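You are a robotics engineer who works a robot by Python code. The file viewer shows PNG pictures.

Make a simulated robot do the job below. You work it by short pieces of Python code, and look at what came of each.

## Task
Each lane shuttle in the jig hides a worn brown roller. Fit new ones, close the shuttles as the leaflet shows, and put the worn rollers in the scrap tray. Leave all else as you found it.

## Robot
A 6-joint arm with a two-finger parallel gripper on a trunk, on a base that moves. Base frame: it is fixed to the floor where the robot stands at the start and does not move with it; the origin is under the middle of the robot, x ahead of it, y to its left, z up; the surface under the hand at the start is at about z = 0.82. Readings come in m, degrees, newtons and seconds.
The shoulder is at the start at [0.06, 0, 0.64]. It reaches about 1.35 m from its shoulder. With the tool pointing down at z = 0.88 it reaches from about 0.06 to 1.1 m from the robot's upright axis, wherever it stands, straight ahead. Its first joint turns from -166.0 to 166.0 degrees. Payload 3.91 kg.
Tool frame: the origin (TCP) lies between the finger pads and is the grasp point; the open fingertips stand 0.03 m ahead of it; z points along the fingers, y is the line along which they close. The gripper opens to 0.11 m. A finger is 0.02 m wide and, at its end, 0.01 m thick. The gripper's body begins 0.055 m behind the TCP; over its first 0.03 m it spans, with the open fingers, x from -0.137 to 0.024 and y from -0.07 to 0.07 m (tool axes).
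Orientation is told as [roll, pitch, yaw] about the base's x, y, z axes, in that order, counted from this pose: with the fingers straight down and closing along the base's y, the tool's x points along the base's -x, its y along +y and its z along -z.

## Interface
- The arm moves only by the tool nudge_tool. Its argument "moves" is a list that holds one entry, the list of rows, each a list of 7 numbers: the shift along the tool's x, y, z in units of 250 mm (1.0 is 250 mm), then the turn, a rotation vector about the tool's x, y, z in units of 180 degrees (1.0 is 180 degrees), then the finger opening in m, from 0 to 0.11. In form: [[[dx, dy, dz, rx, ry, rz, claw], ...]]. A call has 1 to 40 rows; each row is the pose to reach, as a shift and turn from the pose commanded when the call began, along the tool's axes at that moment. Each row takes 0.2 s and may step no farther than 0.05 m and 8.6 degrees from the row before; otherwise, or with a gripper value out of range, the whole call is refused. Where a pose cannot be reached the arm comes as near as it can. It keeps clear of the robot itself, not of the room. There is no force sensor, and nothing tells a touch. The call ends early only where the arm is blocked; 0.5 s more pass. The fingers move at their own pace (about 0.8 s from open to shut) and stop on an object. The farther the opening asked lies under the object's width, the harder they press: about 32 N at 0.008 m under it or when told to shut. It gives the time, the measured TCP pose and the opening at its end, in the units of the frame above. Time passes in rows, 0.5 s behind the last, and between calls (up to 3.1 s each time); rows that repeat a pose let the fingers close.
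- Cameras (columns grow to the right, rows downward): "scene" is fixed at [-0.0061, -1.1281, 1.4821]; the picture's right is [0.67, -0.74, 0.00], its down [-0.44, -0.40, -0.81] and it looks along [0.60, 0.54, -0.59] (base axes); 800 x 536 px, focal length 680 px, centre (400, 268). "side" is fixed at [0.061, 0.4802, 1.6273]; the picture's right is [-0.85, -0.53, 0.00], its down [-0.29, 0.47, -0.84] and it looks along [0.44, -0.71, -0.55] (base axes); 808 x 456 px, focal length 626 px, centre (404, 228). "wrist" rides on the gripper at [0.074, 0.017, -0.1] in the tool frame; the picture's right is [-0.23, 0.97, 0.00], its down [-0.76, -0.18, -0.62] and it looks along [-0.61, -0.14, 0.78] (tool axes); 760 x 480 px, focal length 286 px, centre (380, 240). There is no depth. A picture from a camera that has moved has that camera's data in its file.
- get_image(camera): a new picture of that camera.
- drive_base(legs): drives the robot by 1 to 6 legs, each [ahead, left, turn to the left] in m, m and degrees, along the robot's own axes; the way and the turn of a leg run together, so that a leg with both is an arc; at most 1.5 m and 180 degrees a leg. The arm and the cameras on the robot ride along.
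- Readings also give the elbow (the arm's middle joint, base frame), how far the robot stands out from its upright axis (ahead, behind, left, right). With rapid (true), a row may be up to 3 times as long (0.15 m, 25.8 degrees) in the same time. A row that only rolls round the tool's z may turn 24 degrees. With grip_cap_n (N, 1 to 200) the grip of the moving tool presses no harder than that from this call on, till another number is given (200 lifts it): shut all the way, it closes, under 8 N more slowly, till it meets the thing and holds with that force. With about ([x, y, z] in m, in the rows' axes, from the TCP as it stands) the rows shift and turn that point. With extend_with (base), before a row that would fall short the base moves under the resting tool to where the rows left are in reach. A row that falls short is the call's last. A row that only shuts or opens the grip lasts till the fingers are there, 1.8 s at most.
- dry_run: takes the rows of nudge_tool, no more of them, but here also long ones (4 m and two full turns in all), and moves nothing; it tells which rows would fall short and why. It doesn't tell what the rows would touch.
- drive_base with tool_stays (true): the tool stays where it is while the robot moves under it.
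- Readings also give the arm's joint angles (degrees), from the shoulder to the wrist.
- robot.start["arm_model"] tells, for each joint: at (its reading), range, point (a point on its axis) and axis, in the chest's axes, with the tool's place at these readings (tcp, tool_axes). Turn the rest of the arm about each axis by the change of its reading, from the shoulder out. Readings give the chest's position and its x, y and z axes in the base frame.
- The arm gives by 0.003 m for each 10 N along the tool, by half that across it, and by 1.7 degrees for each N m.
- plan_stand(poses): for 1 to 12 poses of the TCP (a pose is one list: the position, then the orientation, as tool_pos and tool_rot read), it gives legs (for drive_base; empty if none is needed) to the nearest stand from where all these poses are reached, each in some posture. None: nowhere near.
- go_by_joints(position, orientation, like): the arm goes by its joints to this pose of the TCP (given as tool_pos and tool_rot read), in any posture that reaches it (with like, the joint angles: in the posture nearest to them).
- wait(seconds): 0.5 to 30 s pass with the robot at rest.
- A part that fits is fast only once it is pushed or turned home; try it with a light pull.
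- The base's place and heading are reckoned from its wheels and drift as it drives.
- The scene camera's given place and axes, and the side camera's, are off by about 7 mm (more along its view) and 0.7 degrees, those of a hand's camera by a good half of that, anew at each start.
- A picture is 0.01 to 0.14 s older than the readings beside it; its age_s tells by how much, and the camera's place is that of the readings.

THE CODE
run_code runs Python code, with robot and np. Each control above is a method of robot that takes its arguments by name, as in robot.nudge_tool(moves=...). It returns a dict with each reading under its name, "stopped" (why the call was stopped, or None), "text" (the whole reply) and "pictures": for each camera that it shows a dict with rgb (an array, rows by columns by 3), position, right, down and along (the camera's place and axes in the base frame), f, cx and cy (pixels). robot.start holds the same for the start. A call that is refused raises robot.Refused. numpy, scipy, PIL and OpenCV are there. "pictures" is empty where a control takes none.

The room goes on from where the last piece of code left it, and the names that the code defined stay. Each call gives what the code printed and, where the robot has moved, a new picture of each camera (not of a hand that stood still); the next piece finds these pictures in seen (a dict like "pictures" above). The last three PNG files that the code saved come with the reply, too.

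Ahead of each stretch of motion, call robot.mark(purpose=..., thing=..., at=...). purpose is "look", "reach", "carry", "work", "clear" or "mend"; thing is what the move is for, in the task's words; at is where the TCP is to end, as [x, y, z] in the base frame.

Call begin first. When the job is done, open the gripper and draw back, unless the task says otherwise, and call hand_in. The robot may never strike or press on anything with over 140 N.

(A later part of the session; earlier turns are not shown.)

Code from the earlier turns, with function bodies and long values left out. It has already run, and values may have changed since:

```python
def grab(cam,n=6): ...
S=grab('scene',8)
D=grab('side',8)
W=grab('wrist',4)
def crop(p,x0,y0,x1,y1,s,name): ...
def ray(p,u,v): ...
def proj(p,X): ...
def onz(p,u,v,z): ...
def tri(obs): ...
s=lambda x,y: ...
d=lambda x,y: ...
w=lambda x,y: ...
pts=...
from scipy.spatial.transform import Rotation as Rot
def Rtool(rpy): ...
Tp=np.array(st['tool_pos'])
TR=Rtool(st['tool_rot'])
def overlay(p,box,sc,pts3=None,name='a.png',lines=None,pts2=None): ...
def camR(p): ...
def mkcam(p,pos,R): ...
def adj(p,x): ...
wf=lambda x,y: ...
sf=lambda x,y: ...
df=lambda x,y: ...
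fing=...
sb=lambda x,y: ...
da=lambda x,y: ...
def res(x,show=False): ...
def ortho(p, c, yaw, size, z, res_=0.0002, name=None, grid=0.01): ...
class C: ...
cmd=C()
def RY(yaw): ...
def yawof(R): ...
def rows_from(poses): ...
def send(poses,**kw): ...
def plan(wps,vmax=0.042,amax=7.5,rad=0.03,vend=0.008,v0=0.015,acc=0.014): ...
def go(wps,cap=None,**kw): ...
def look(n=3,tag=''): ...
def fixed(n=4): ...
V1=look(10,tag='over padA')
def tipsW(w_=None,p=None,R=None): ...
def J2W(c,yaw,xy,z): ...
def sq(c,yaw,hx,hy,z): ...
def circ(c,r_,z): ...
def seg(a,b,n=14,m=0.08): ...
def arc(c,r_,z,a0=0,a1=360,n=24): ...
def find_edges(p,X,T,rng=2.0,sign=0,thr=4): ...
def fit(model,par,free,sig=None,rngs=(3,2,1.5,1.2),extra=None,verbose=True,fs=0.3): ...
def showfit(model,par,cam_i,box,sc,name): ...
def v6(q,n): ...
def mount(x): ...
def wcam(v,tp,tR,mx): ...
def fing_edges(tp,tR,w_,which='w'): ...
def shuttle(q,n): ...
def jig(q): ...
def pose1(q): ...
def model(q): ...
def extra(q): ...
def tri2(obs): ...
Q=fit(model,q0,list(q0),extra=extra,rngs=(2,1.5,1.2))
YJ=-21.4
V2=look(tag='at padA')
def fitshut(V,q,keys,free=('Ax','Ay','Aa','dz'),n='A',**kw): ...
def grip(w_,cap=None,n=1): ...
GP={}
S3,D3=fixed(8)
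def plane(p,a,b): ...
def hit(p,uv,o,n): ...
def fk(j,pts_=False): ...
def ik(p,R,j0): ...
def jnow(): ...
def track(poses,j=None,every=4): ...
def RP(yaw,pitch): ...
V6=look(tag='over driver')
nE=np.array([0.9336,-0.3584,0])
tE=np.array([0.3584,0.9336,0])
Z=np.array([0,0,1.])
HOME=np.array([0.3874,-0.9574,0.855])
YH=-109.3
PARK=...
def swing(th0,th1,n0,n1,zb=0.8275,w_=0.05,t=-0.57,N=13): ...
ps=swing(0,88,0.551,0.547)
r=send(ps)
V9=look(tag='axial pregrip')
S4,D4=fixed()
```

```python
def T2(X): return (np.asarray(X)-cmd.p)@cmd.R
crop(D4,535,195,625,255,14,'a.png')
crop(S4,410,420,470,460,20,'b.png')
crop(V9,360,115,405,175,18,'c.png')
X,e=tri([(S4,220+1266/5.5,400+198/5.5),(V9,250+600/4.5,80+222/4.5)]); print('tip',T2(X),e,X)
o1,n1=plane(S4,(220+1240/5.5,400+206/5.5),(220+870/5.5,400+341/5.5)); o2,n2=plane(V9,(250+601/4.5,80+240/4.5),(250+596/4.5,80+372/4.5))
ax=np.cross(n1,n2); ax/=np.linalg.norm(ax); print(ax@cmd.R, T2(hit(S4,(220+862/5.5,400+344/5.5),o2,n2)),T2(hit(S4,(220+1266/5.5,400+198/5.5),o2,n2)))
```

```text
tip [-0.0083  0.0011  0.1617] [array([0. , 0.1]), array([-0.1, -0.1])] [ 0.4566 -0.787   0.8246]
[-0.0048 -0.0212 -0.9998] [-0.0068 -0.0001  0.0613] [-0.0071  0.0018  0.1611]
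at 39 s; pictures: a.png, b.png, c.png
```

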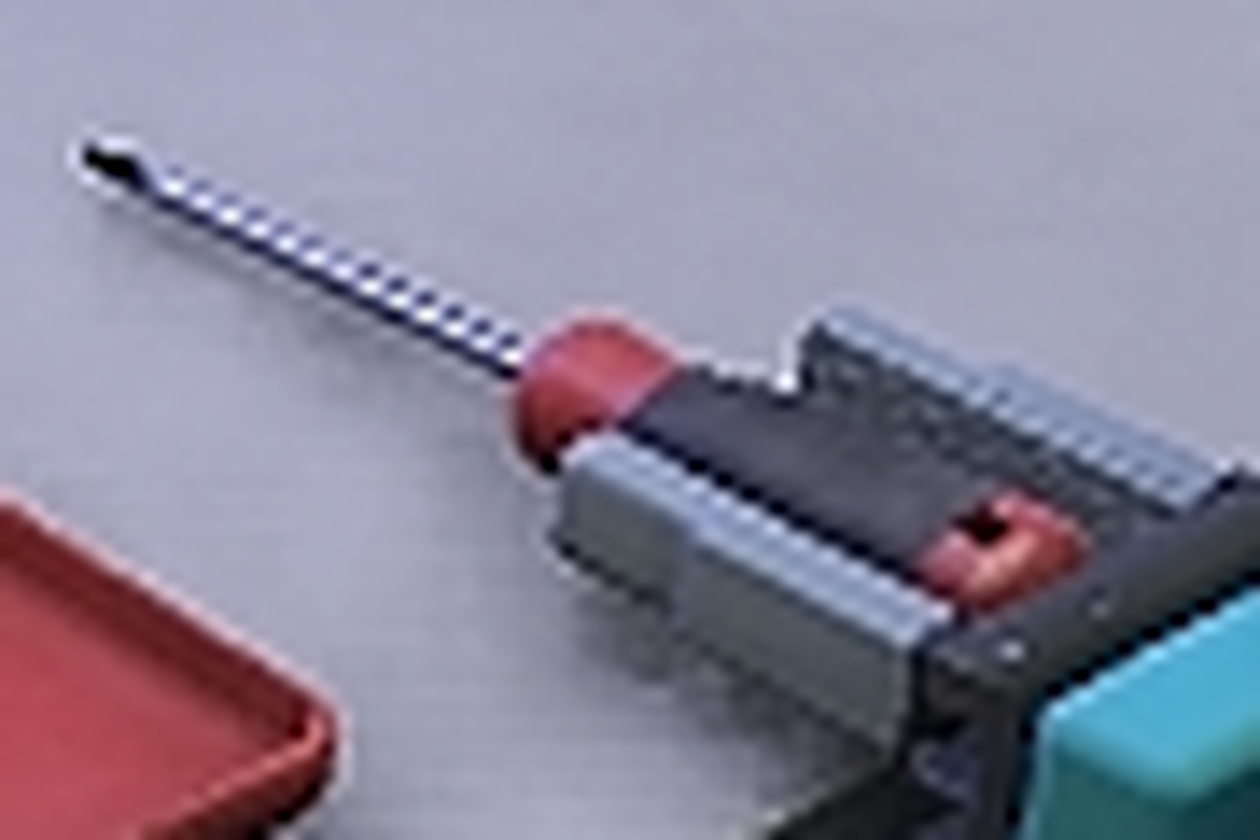

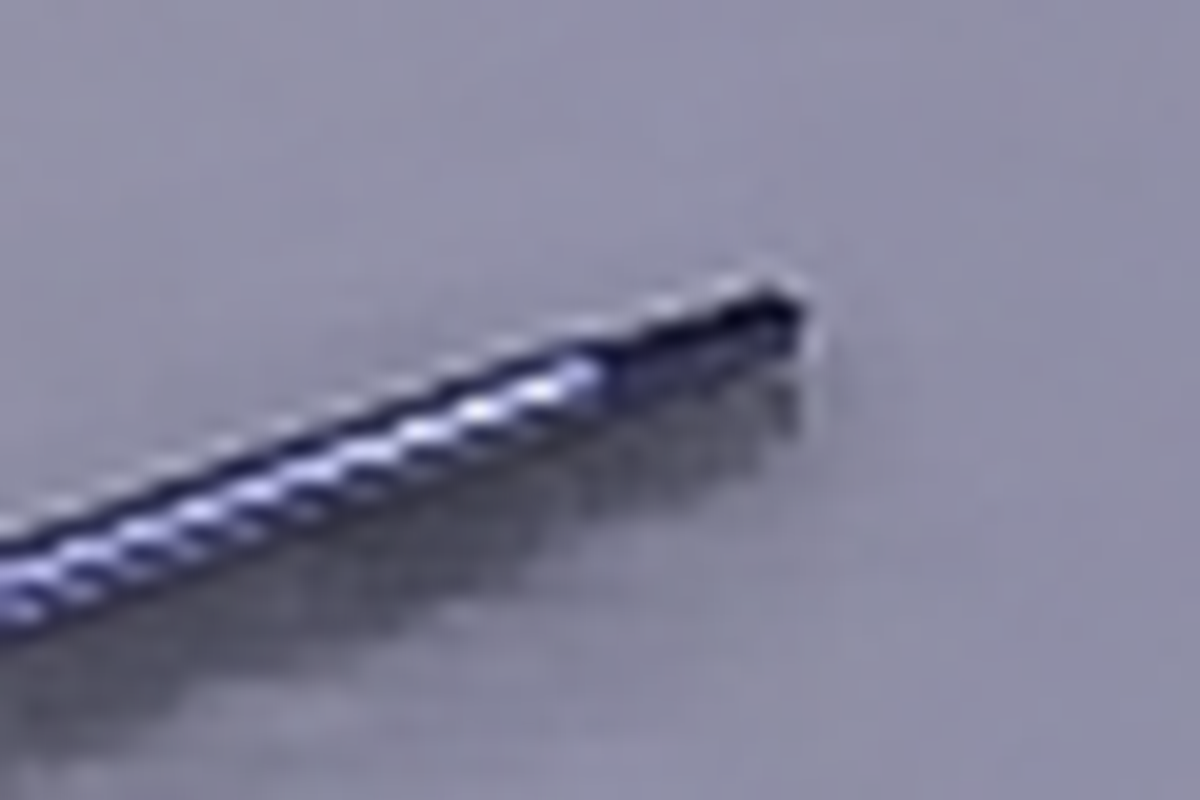

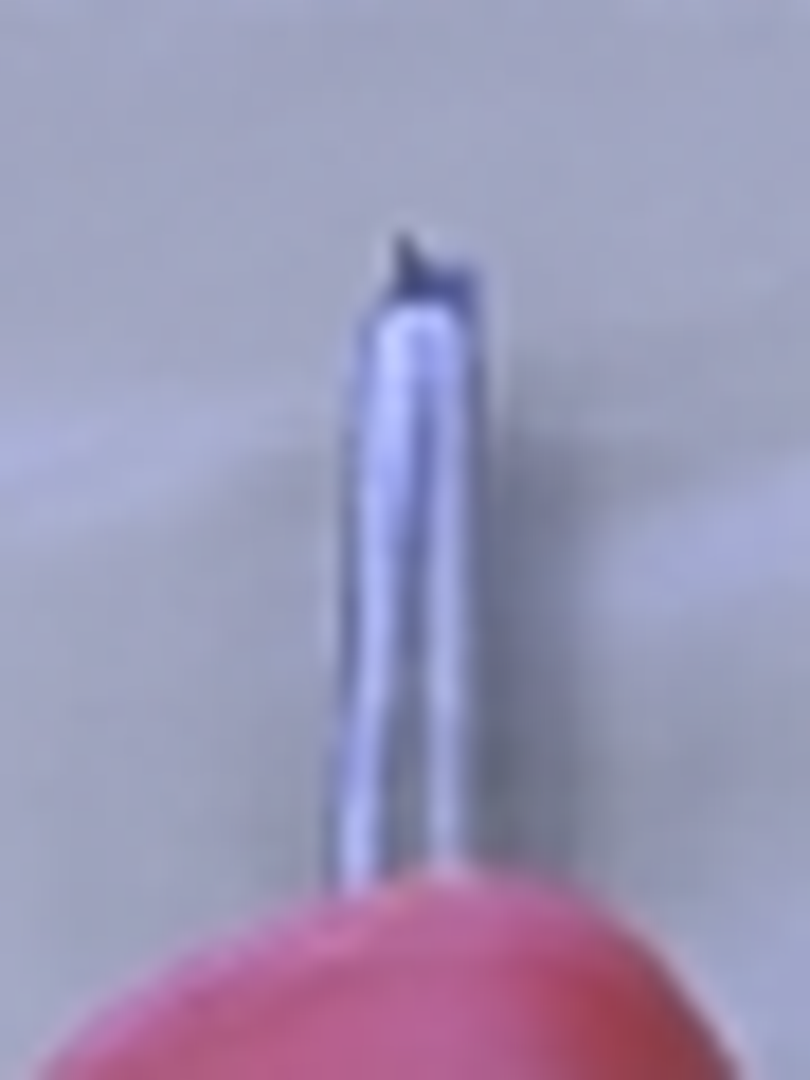

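```python
AX=0.547*nE-0.57*tE+0.8343*Z; AXR=RP(-201,87.1)
r=go([(AX,AXR,0.044,0.004)])
r=grip(0.0,200)
V10=look(tag='axial grip'); S4,D4=fixed()
L=tipsW(r['width'])+[np.array([cmd.p-0.05*cmd.R[:,2],cmd.p+0.16*cmd.R[:,2]])]
overlay(S4,(220,400,480,536),5.5,None,'a.png',L)
overlay(V10,(300,100,470,320),5,None,'b.png',L)
overlay(D4,(535,195,625,255),14,None,'c.png',L)
```

```text
t 39.5 cmd [ 0.3064 -0.7282  0.8343] [ -0.   87.1 159. ] err mm [-0.5  2.4  0.8] rot [2.0, 86.9, 161.1] w 0.0438 stopped None
t 40.0 cmd [ 0.3064 -0.7282  0.8343] [ -0.   87.1 159. ] err mm [-0.6  2.2  0.6] rot [1.8, 87.0, 160.8] w 0.0331 stopped None
cam given in cmd tool frame [ 0.0748  0.0152 -0.1007] [ 0.14 -0.09 -0.11]
at 40 s; pictures: scene, wrist, side, a.png, b.png, c.png
```

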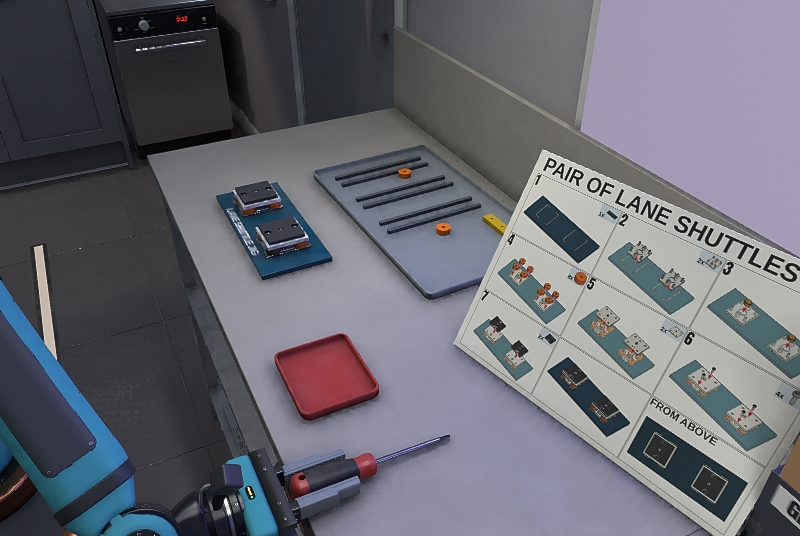

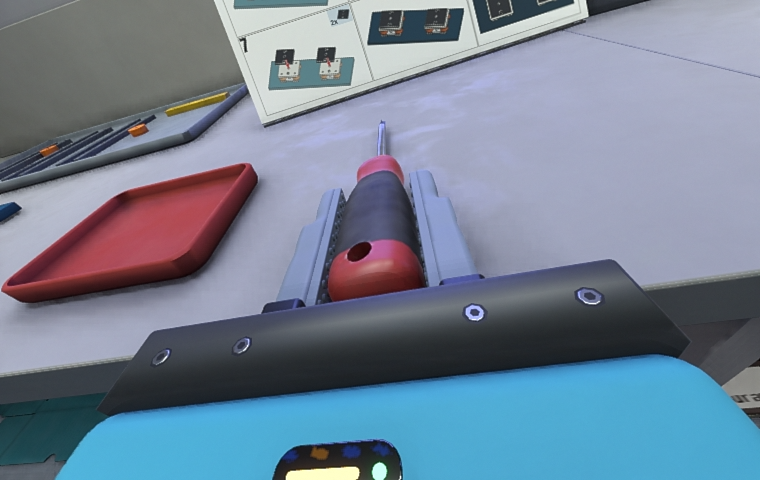

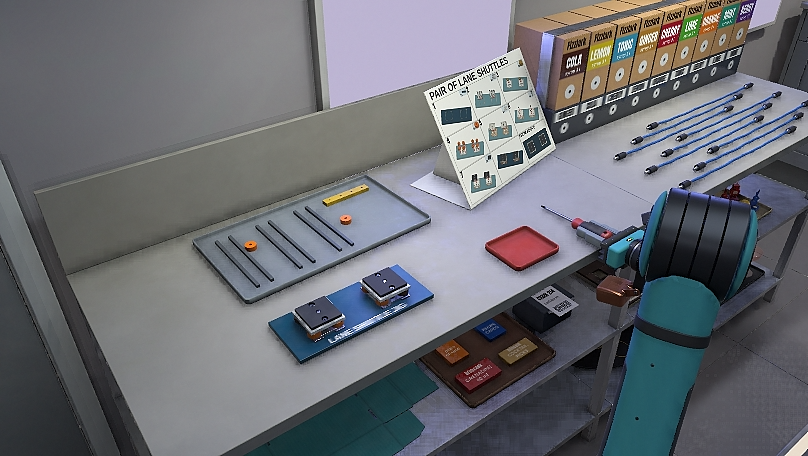

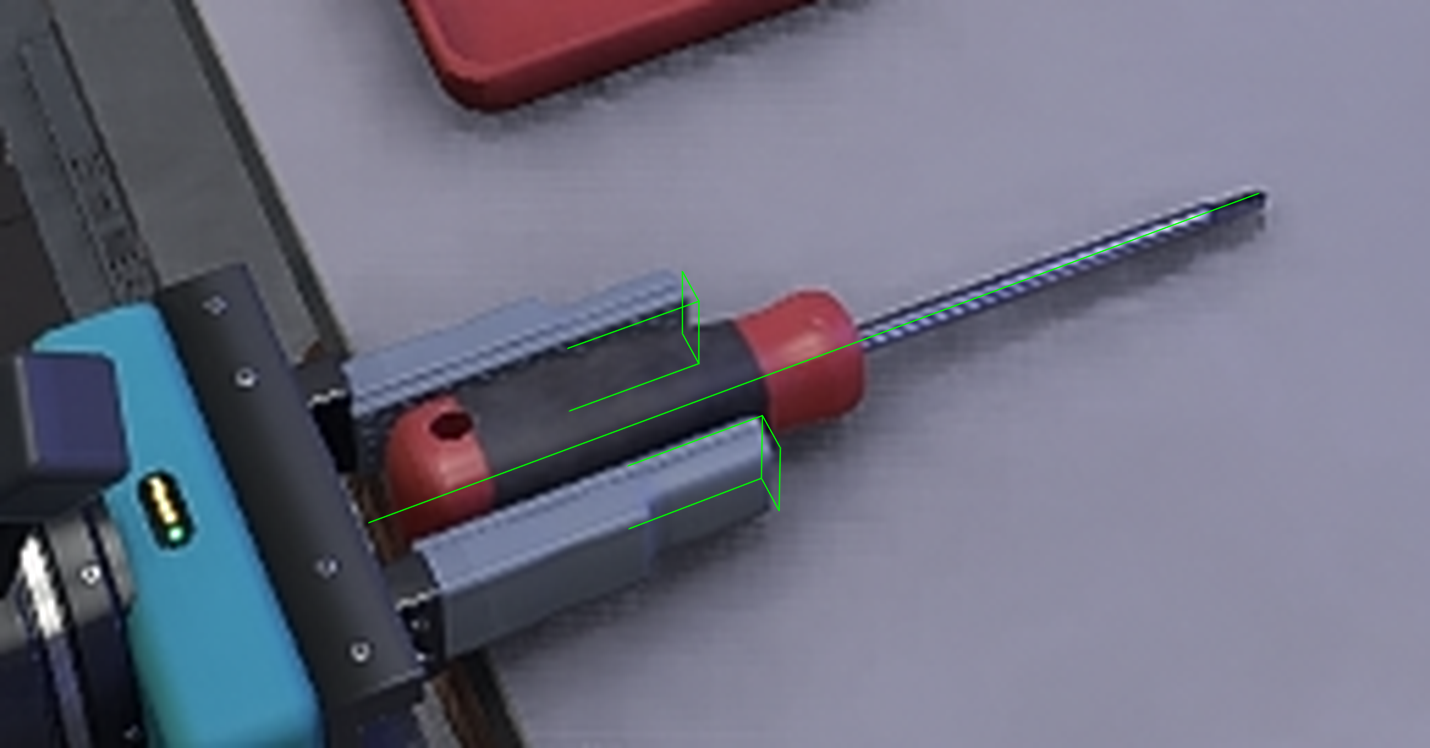

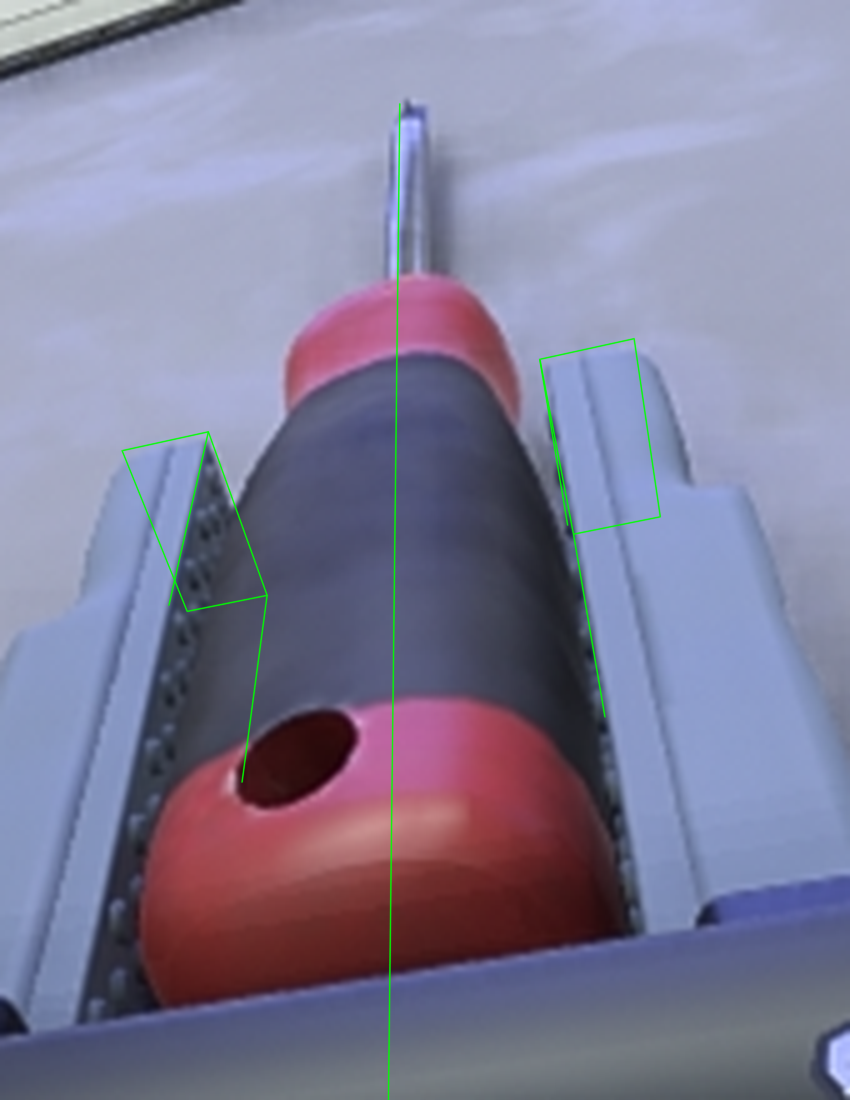

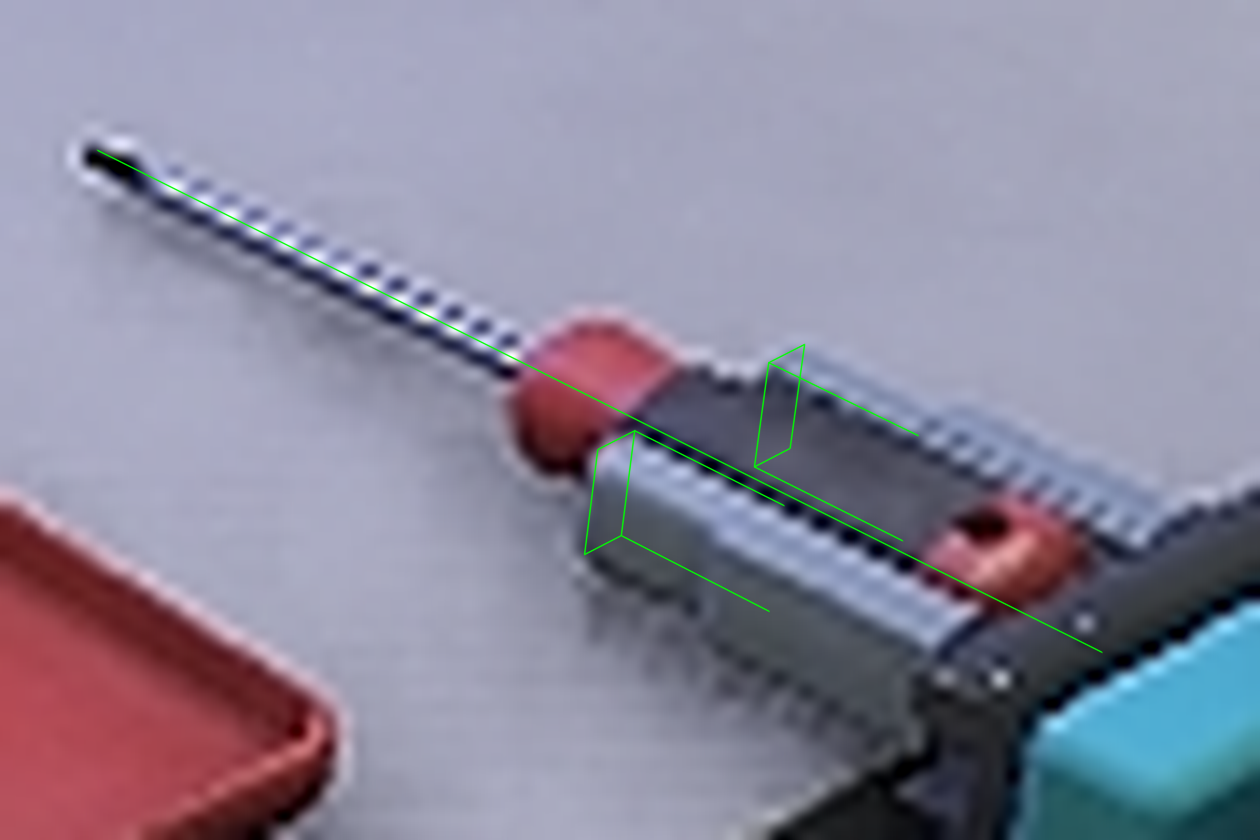

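```python
LT=0.1617
Ac=np.array([0.5947,-0.3073]); Bc=Ac+np.array([Q['Bx']-Q['Ax'],Q['By']-Q['Ay']])
SC={'A1':J2W(Ac,YJ,[-0.0239,0],0)[0,:2],'A2':J2W(Ac,YJ,[0.0239,0],0)[0,:2],'B1':J2W(Bc,YJ,[-0.0239,0],0)[0,:2],'B2':J2W(Bc,YJ,[0.0239,0],0)[0,:2]}
print(SC)
robot.mark(purpose='carry',thing='screwdriver, to the front screw of the right shuttle',at=[*SC['A1'],0.868+LT])
ps=plan([(AX+0.055*Z-0.008*nE,RP(-201,82),0.0),([0.34,-0.62,1.02],RP(-200,45),0.0),([0.54,-0.34,1.07],RP(-198,4),0.0),([*SC['A1'],1.05],RY(-198),0.0),([*SC['A1'],0.868+LT],RY(-198),0.0)],rad=0.05,amax=7.5,v0=0.01)
track(ps,every=2); print(min((p+R[:,2]*LT)[2] for p,R,_ in ps[3:]))
print(robot.dry_run(moves=[rows_from(ps)])['text'])
r=send(ps)
V11=look(6,tag='hover A1'); S4,D4=fixed(6)
L=[np.array([cmd.p+0.06*cmd.R[:,2],cmd.p+LT*cmd.R[:,2]])]
overlay(V11,(320,70,440,170),11,None,'a.png',L+[circ(SC['A1'],0.006,0.860)])
overlay(S4,(245,190,315,260),16,None,'b.png',L)
overlay(D4,(355,245,425,315),16,None,'c.png',L)
```

```text
{'A1': array([ 0.5724, -0.2986]), 'A2': array([ 0.617, -0.316]), 'B1': array([ 0.6267, -0.1595]), 'B2': array([ 0.6712, -0.1769])}
0 [ 0.304 -0.727  0.85 ] [ 85.  17. 115. 104.  68.  47.] dj 3 
2 [ 0.305 -0.711  0.905] [ 85.  11. 112.  94.  62.  58.] dj 7 
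4 [ 0.319 -0.673  0.955] [ 82.   5. 109.  73.  55.  78.] dj 11 
6 [ 0.337 -0.631  1.003] [ 77.   1. 104.  50.  56. 100.] dj 11 
8 [ 0.374 -0.572  1.029] [ 70.  -3. 102.  33.  59. 118.] dj 8 
10 [ 0.42  -0.507  1.04 ] [ 61.  -5. 101.  21.  63. 133.] dj 7 
12 [ 0.467 -0.443  1.052] [ 51.  -5.  99.  10.  70. 146.] dj 6 
14 [ 0.513 -0.378  1.063] [ 41.  -3.  95.   4.  80. 157.] dj 5 
16 [ 0.559 -0.316  1.058] [ 32.  -1.  93.   0.  87. 165.] dj 4 
18 [ 0.572 -0.299  1.03 ] [ 30.  -0.  95.   0.  85. 168.] dj 1 
0.8680000000000001
every row is in reach
t 44.3 cmd [ 0.5724 -0.2986  1.0297] [  0.   0. 162.] err mm [0.6 1.5 0.8] rot [0.1, -0.2, 162.0] w 0.0328 stopped None
cam given in cmd tool frame [ 0.0728  0.0148 -0.1017] [ 0.05 -0.31  0.12]
at 44 s; pictures: scene, wrist, side, a.png, b.png, c.png
```

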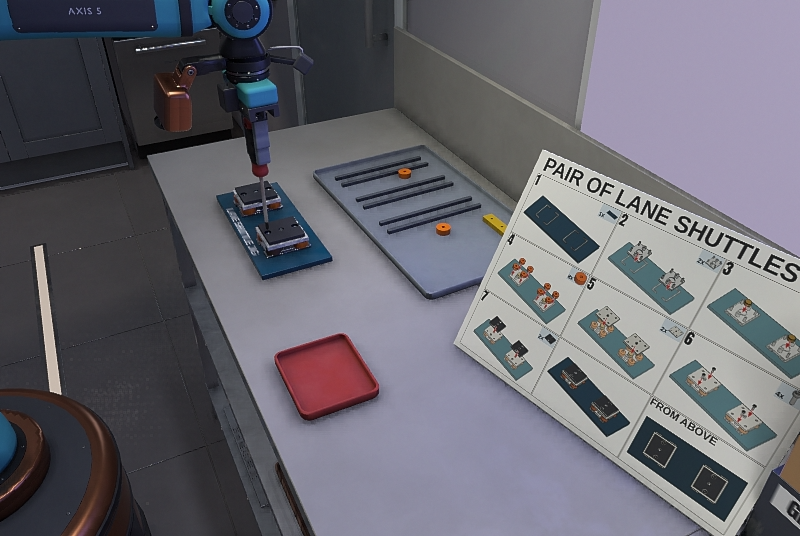

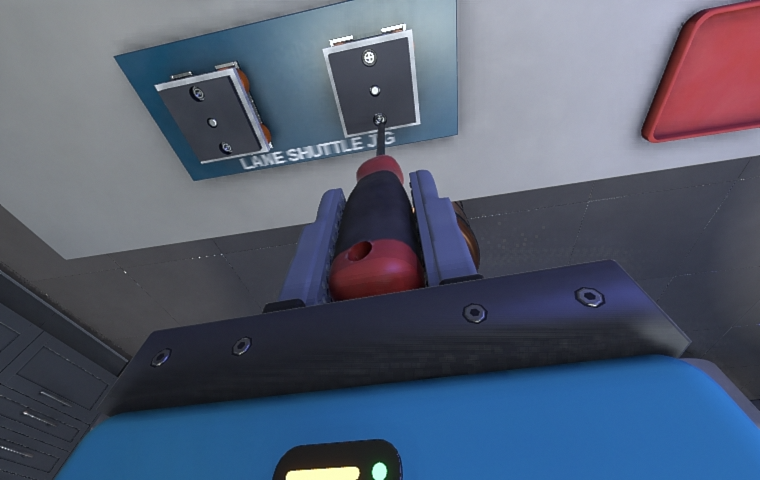

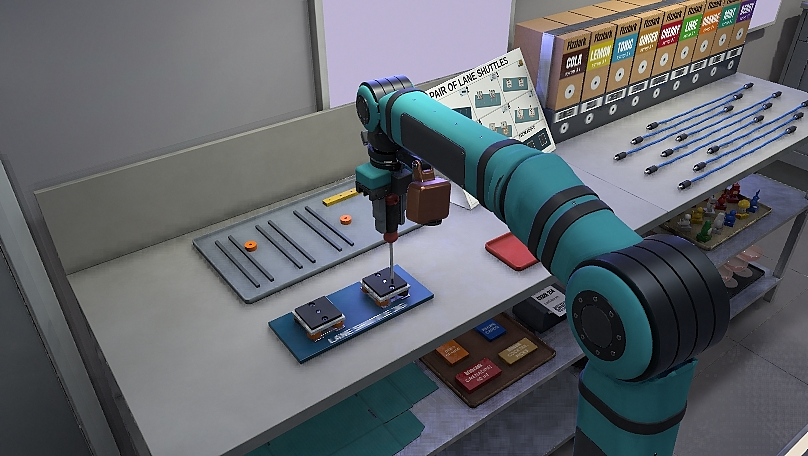

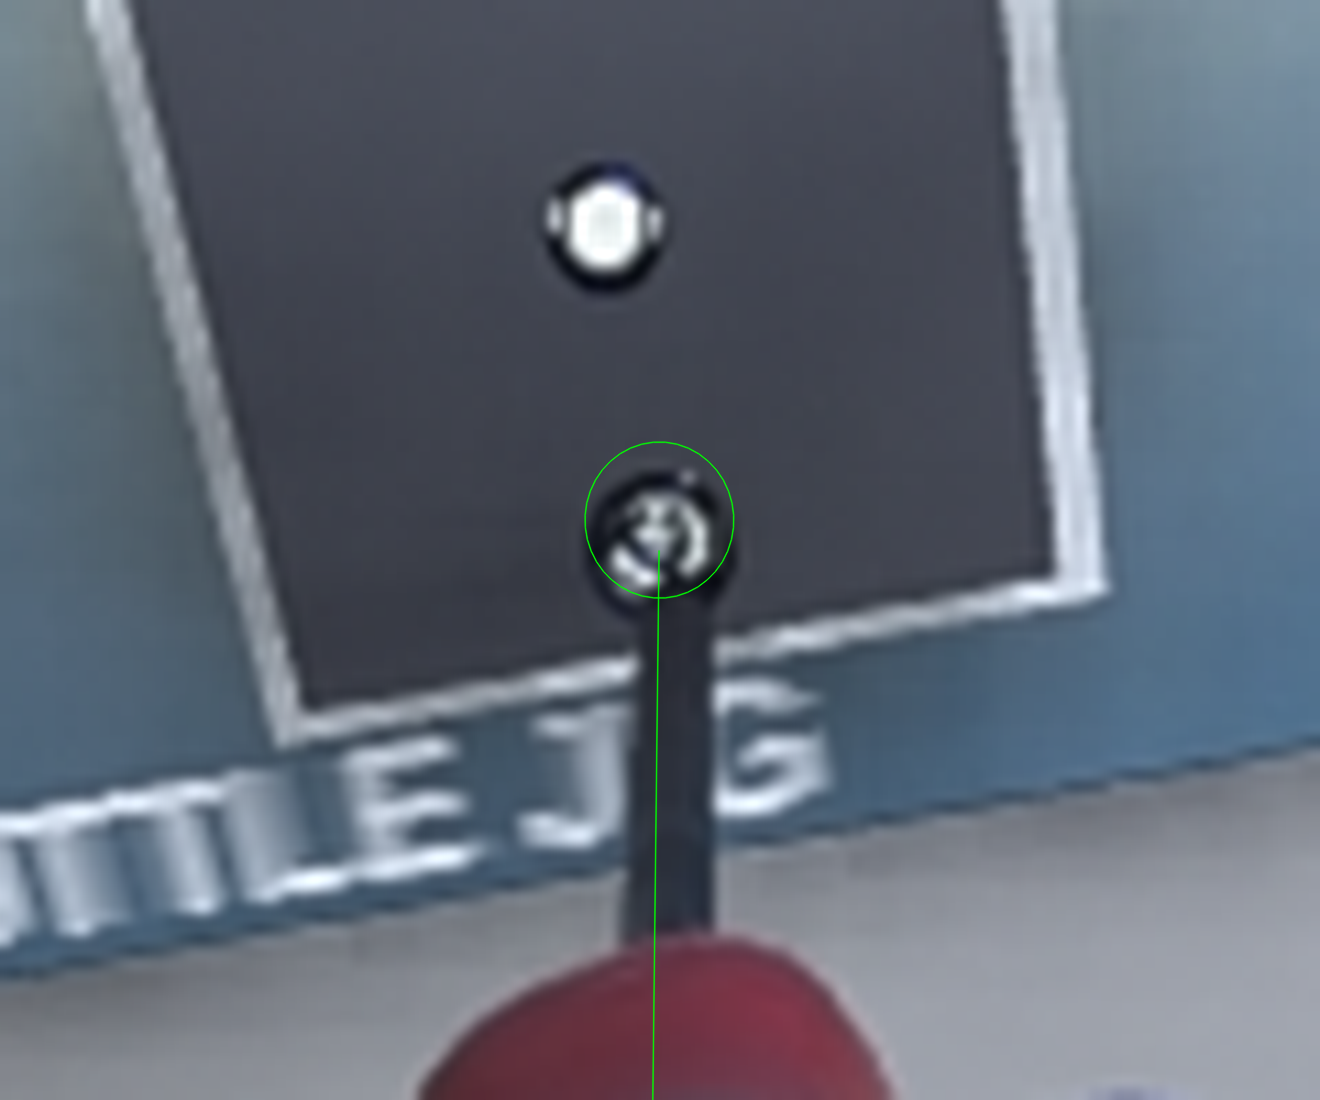

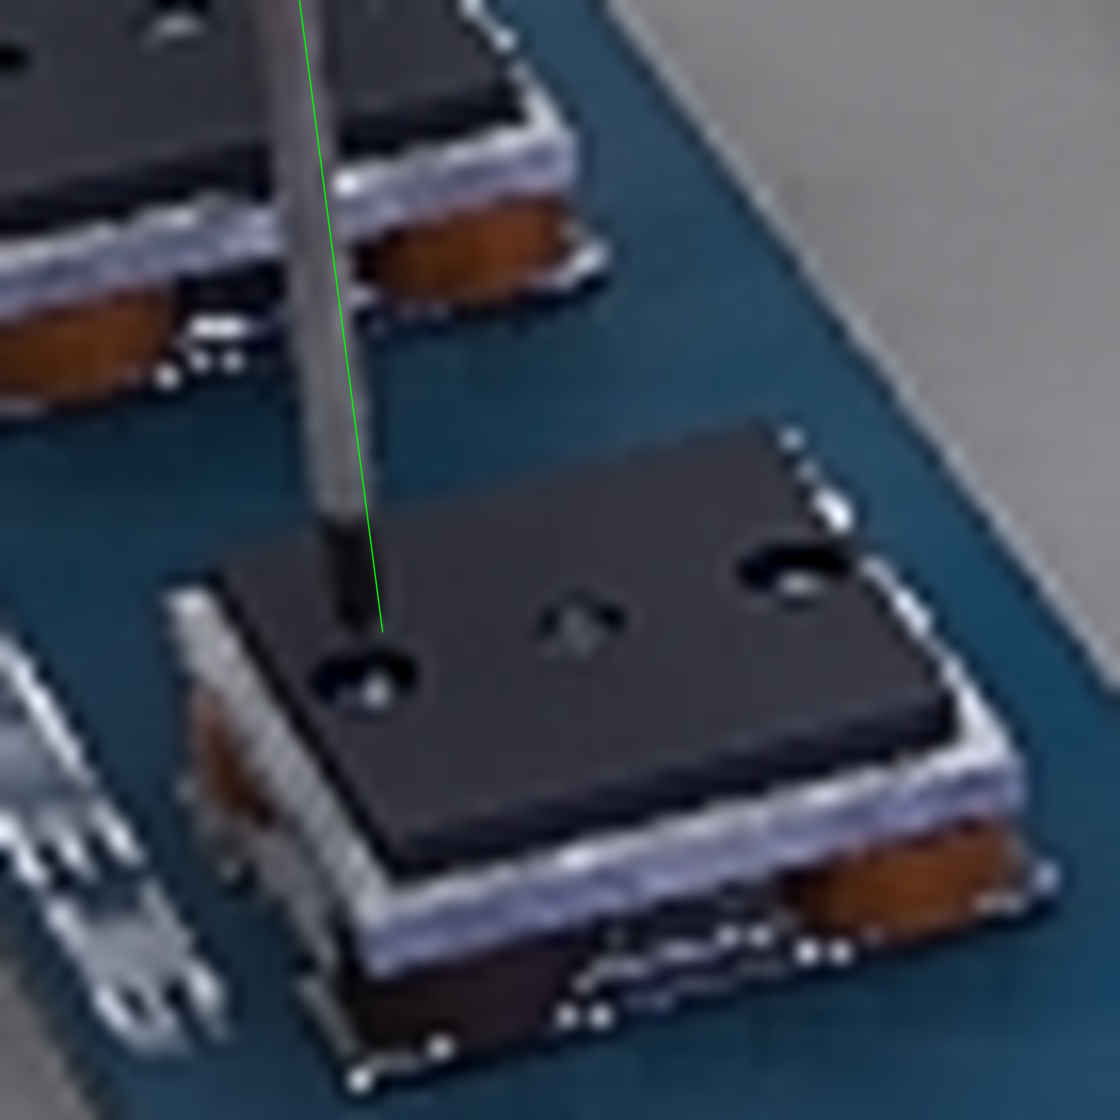

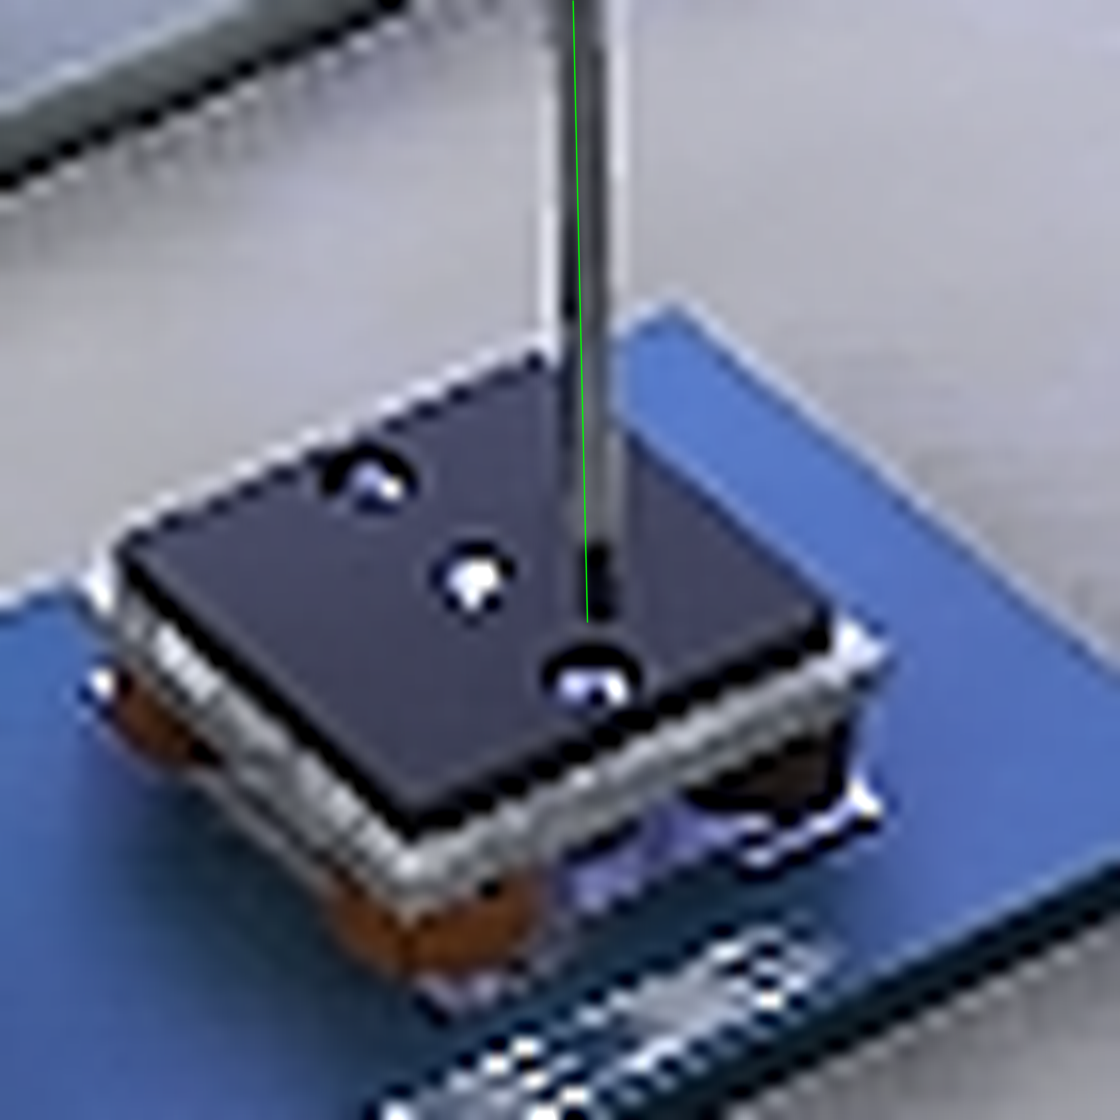

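```python
W['tp']=Tp.copy(); W['tR']=TR.copy()
VS={'w':(W,0.11),'u':(V1,0.082),'v':(V2,0.079),'x':(V11,None)}
for v,_ in VS.values(): find_edges(v,*seg([.6,-.3,.8],[.6,-.2,.8]))
def vpose(q,n):
    v=VS[n][0]; x=v6(q,n); return v['tp']+x[:3], Rot.from_rotvec(x[3:]).as_matrix()@v['tR']
def model2(q):
    mx=v6(q,'m'); c={n:wcam(VS[n][0],*vpose(q,n),mx) for n in VS}; cs=adj(S,v6(q,'s')); cd=adj(D,v6(q,'d'))
    a,b,j,a2=shuttle(q,'A'),shuttle(q,'B'),jig(q),shuttle(q,'C'); E=[]
    for n in 'wuv': E+=[(c[n],*e) for e in fing_edges(*vpose(q,n),VS[n][1])]
    E+=[(c['w'],*a[k]) for k in['pF','pR','pL','tR','tL','pbN','h1','h2']]+[(c['w'],*b[k]) for k in['pF','pbR','pbN']]+[(c['w'],*j[k]) for k in['F1','R','N1']]
    for n in 'uv':
        E+=[(c[n],*a[k]) for k in['pF','pR','pL','tR','tL','pbN','h1','h2']]+[(c[n],*b[k]) for k in['pF','pbR','pbN','tR','h2']]+[(c[n],*j[k]) for k in['F','R']]
    E+=[(c['x'],*a2[k]) for k in['pN','tN','pbF','tL','pR','tR','h2']]+[(c['x'],*b[k]) for k in['pN','pbR','pbF','pL','h1','h2']]+[(c['x'],*j[k]) for k in['N','R','L']]
    E+=[(cs,*o[k]) for o in(a,b) for k in['pL','pbN','pbR','tbR']]+[(cs,*j[k]) for k in['F','R']]
    E+=[(cd,*o[k]) for o in(a,b) for k in['pbN','pbL','pF']]+[(cd,*j[k]) for k in['F1','R','N','L']]
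    return E
q0={k:v for k,v in Q.items() if k[0] not in 't_'}
mid=np.array([Q['Ax']+Q['Bx'],Q['Ay']+Q['By']])/2
q0.update(jx=mid[0],jy=mid[1],jhy=0.1485,Cx=Q['Ax']+.0003,Cy=Q['Ay']-.0003,Ca=Q['Aa'])
for i in range(6):
    q0['w%d'%i]=0.; q0['u%d'%i]=Q['t%d'%i]; q0['v%d'%i]=[-.0008,.0015,.0017,0,0,0][i]; q0['x%d'%i]=[.002,0,.002,0,0,0][i]
off=np.array([0.0002,0.0018,0.001,0,0,0])
def extra2(q):
    cc={'s':adj(S,v6(q,'s')),'d':adj(D,v6(q,'d'))}; tp,tR=vpose(q,'w')
    r=[(proj(cc[k],tp+tR@np.array(t))-uv)/0.5 for k,t,uv in fing if k!='w']
    for k in ['r1a','r1b','r3a','r4b','r6a','r6b','roll1','roll2','leafTL','table far corner']:
        r.append(np.ravel(tri2([(cc['s' if p is S else 'd'],u,v) for p,u,v in pts[k]]))/0.25)
    sg=np.array([.0005,.0005,.0005,.002,.002,.002])
    r+=[(v6(q,n)-off)/sg for n in 'uvx']+[v6(q,'w')/(sg*[3,3,3,1,1,1])]
    r+= [v6(q,'m')/[.003,.003,.003,.005,.005,.005],v6(q,'s')/[.006,.006,.01,.01,.01,.01],v6(q,'d')/[.006,.006,.01,.01,.01,.01]]
    return np.concatenate(r)
Q2=fit(model2,q0,list(q0),extra=extra2,rngs=(2.5,1.5,1.2))
showfit(model2,Q2,V11,(100,0,480,190),4,'a.png')
print(mount(v6(Q2,'m')))
```

```text
code12:37: RuntimeWarning: invalid value encountered in sqrt
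  sd=np.sqrt(np.diag(np.linalg.pinv(so.jac.T@so.jac)))
n 1384 med px 0.10966619883286549
{'Ax': (0.59405, 0.00035), 'Ay': (-0.30488, 0.00034), 'Aa': (-21.28423, 0.10393), 'Bx': (0.64767, 0.00046), 'By': (-0.16701, 0.00044), 'Ba': (-21.26285, 0.10798), 'hp': (0.03142, 8e-05), 'ht': (0.0356, 9e-05), 'zp': (0.86255, 0.00056), 'zt': (0.85605, 0.00057), 'zb': (0.8497, 0.0006), 'hs': (0.02361, 7e-05), 'rh': (0.00587, 3e-05), 'rc': (-3080325.81106, nan), 'jx': (0.62076, 0.00041), 'jy': (-0.23599, 0.00037), 'ja': (-21.21263, 0.09552), 'jhx': (0.06087, 0.00017), 'jhy': (0.14796, 0.00039), 'jz': (0.83153, 0.00063), 'm0': (-0.00012, 0.00022), 's0': (-0.00528, 0.00226), 'd0': (0.00278, 0.00274), 'm1': (0.00058, 0.00021), 's1': (-0.00399, 0.00132), 'd1': (0.00597, 0.00251), 'm2': (0.00334, 7e-05), 's2': (0.01956, 0.00372), 'd2': (0.0009, 0.00321), 'm3': (0.0027, 0.00146), 's3': (0.01933, 0.00131), 'd3': (-0.00856, 0.00197), 'm4': (-0.00665, 0.00144), 's4': (-0.00151, 0.00189), 'd4': (0.00115, 0.00228), 'm5': (0.00105, 0.0007), 's5': (0.00204, 0.00163), 'd5': (0.00435, 0.00137), 'Cx': (0.59376, 0.00035), 'Cy': (-0.30491, 0.00035), 'Ca': (-21.2214, 0.13515), 'w0': (0.00143, 0.0005), 'u0': (0.0004, 0.00035), 'v0': (-7e-05, 0.00035), 'x0': (0.00016, 0.00039), 'w1': (0.00066, 0.00044), 'u1': (0.00174, 0.00034), 'v1': (0.00203, 0.00033), 'x1': (0.00149, 0.00041), 'w2': (-0.00137, 0.00046), 'u2': (0.00142, 0.00037), 'v2': (0.00114, 0.00039), 'x2': (0.00058, 0.00045), 'w3': (-0.00146, 0.0015), 'u3': (-0.00053, 0.00122), 'v3': (0.00108, 0.00117), 'x3': (0.00109, 0.00154), 'w4': (-0.00168, 0.00171), 'u4': (-0.00198, 0.00154), 'v4': (-0.00039, 0.00138), 'x4': (0.0003, 0.00162), 'w5': (-0.00205, 0.00148), 'u5': (0.00233, 0.00136), 'v5': (0.00078, 0.00134), 'x5': (-0.00054, 0.00141)}
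(array([ 0.0705,  0.0178, -0.0969]), array([[-0.2325, -0.7638, -0.6022],
       [ 0.9726, -0.1803, -0.1469],
       [ 0.0036, -0.6198,  0.7848]]))
at 44 s; pictures: a.png
```

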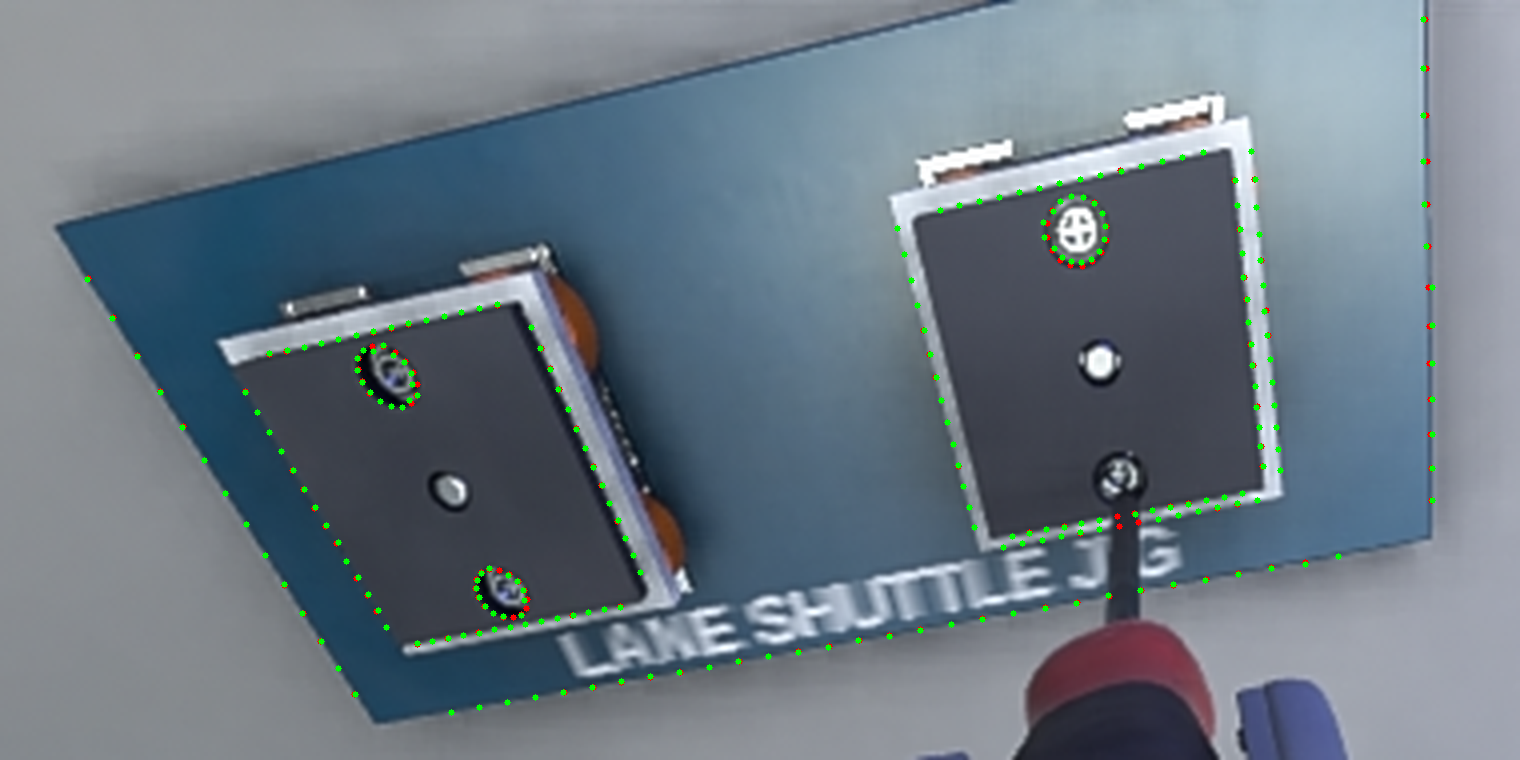

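```python
Q2['rc']=0.0043
Wx=v6(Q2,'m'); Mp,MR=mount(Wx); Sx=v6(Q2,'s'); Dx=v6(Q2,'d')
OFF=np.array([0.0002,0.0018,0.001])
cmd.p=cmd.p+OFF; PARK=PARK+OFF; AX=AX+OFF; HOME=HOME+OFF; GP['padA']=GP['padA']+OFF
YJ=-21.25
G={k:v for k,v in Q2.items() if k in 'Ax Ay Aa Bx By Ba hp ht zp zt zb hs rh rc jx jy ja jhx jhy jz'.split()}
G.update(Ax=Q2['Cx'],Ay=Q2['Cy'],Aa=Q2['Ca'])
def vis_edges(c,o,ctr,yaw,G):
    # silhouettes of the black pad, by the side on which the camera stands
    a=np.radians(yaw); d=c['position'][:2]-np.array(ctr); dx=d@[np.cos(a),np.sin(a)]; dy=d@[-np.sin(a),np.cos(a)]
    ks=[]
    for k,s in(('F',dx),('N',-dx),('L',dy),('R',-dy)):
        ks.append('pb'+k if s>G['hp'] else 'p'+k)
        if -0.06<s<G['ht']: ks.append('t'+k)
    return [o[k] for k in ks]
def jig_edges(c,G):
    j=jig(G); a=np.radians(G['ja']); d=c['position'][:2]-np.array([G['jx'],G['jy']]); dx=d@[np.cos(a),np.sin(a)]; dy=d@[-np.sin(a),np.cos(a)]
    Qb=sq((G['jx'],G['jy']),G['ja'],G['jhx'],G['jhy'],G['jz']-0.010); Qt=sq((G['jx'],G['jy']),G['ja'],G['jhx'],G['jhy'],G['jz'])
    E=[]
    for i,(s,h) in enumerate(((dx,'jhx'),(-dy,'jhy'),(-dx,'jhx'),(dy,'jhy'))):
        if s<G[h]+0.004: E.append(seg(Qt[i],Qt[i+1],40 if i%2==0 else 20,0.03))
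    return E
def locate(V,sh='AB',free_sh='',verbose=False,rngs=(4,2.5,1.5,1.2),sig_t=.002):
    find_edges(V,*seg([.6,-.3,.8],[.6,-.2,.8]))
    q=dict(G); q.update({'t%d'%i:0. for i in range(6)})
    c0=wcam(V,V['tp'],V['tR'],Wx); JE=jig_edges(c0,G)
    def ps(q): x=v6(q,'t'); return V['tp']+x[:3],Rot.from_rotvec(x[3:]).as_matrix()@V['tR']
    def m(q):
        c=wcam(V,*ps(q),Wx); E=[(c,*e) for e in JE]
        for n in sh: E+=[(c,*e) for e in vis_edges(c0,shuttle(q,n),(G[n+'x'],G[n+'y']),G[n+'a'],G)]
        return E
    fr=['t%d'%i for i in range(6)]+[n+k for n in free_sh for k in 'xya']
    sig={'t%d'%i:[sig_t,sig_t,sig_t*2,.003,.003,.003][i] for i in range(6)}; sig.update({n+k:s for n in free_sh for k,s in zip('xya',(.001,.001,1))})
    o=fit(m,q,fr,sig=sig,rngs=rngs,verbose=verbose); o['_m']=m
    tp,tR=ps(o); c=wcam(V,tp,tR,Wx); c['ap']=tp; c['aR']=tR
    n_=sum(E[2].sum() for E in o['_E'])
    print('located: tool-cmd mm',(v6(o,'t')[:3]*1e3).round(2),'deg',np.degrees(v6(o,'t')[3:]).round(2),'n',n_,{n:(round(o[n+'x'],4),round(o[n+'y'],4),round(o[n+'a'],2)) for n in free_sh})
    return c,o
def cyl_edges(c,p0,p1,r_,n=12):
    a=p1-p0; a=a/np.linalg.norm(a); m=(p0+p1)/2-c['position']; m-=a*(m@a); dist=np.linalg.norm(m); s=np.cross(a,m/dist)*r_
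    return [(c,*seg(p0+s,p1+s,n,0.02)),(c,*seg(p0-s,p1-s,n,0.02))]
def shaft(c,Sc,Dc,t0=(0,0),verbose=False,use='wsd'):
    tp,tR=c['ap'],c['aR']
    for p_ in(Sc,Dc): find_edges(p_,*seg([.6,-.3,.8],[.6,-.2,.8]))
    def m(q):
        P=lambda z: tp+tR@np.array([q['x'],q['y'],z]); E=[]
        if 'w' in use: E+=cyl_edges(c,P(0.105),P(0.14),q['rw'])
        if 's' in use: E+=cyl_edges(Sc,P(0.07),P(0.145),q['rs'],24)
        if 'd' in use: E+=cyl_edges(Dc,P(0.07),P(0.145),q['rd'],24)
        return E
    o=fit(m,dict(x=t0[0],y=t0[1],rw=.003,rs=.003,rd=.003),['x','y','rw','rs','rd'],sig=dict(x=.005,y=.005,rw=.0005,rs=.0005,rd=.0005),rngs=(1.8,1.4,1.0),verbose=verbose); o['_m']=m
    tip=tp+tR@np.array([o['x'],o['y'],LT]); print('shaft in tool mm',round(o['x']*1e3,2),round(o['y']*1e3,2),'r',[round(o[k]*1e3,2) for k in('rw','rs','rd')],'tip',tip)
    return tip,o
def screws():
    return {n+str(i+1):J2W((G[n+'x'],G[n+'y']),G[n+'a'],[s*G['hs'],0],0)[0,:2] for n in 'AB' for i,s in enumerate((-1,1))}
V11=look(6); S4,D4=fixed(6)
c,o=locate(V11,free_sh='A'); tip,so=shaft(c,S4,D4,(0,0.0012),True)
for u in('ws','wd','sd'): shaft(c,S4,D4,(0,0.0012),use=u)
print(screws())
showfit(so['_m'],so,S4,(245,170,315,250),14,'a.png'); showfit(so['_m'],so,D4,(355,235,425,315),14,'b.png')
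```

```text
cam given in cmd tool frame [ 0.0731  0.0165 -0.1007] [ 0.05 -0.31  0.12]
located: tool-cmd mm [ 1.72 -0.36 -0.92] deg [0.21 0.48 0.13] n 263 {'A': (np.float64(0.5942), np.float64(-0.3045), np.float64(-21.09))}
n 125 med px 0.18537858948746141
{'x': (-0.00139, 8e-05), 'y': (0.00061, 6e-05), 'rw': (0.00296, 6e-05), 'rs': (0.00304, 9e-05), 'rd': (0.0028, 0.0001)}
shaft in tool mm -1.39 0.61 r [np.float64(2.96), np.float64(3.04), np.float64(2.8)] tip [ 0.5715 -0.2967  0.8681]
shaft in tool mm -1.39 0.61 r [np.float64(2.96), np.float64(3.05), np.float64(3.0)] tip [ 0.5715 -0.2967  0.8681]
shaft in tool mm -1.39 0.6 r [np.float64(2.97), np.float64(3.0), np.float64(2.8)] tip [ 0.5715 -0.2967  0.8681]
shaft in tool mm -1.39 0.6 r [np.float64(3.0), np.float64(3.05), np.float64(2.8)] tip [ 0.5715 -0.2967  0.8681]
{'A1': array([ 0.5718, -0.2964]), 'A2': array([ 0.6158, -0.3135]), 'B1': array([ 0.6257, -0.1585]), 'B2': array([ 0.6697, -0.1756])}
at 44 s; pictures: a.png, b.png
```

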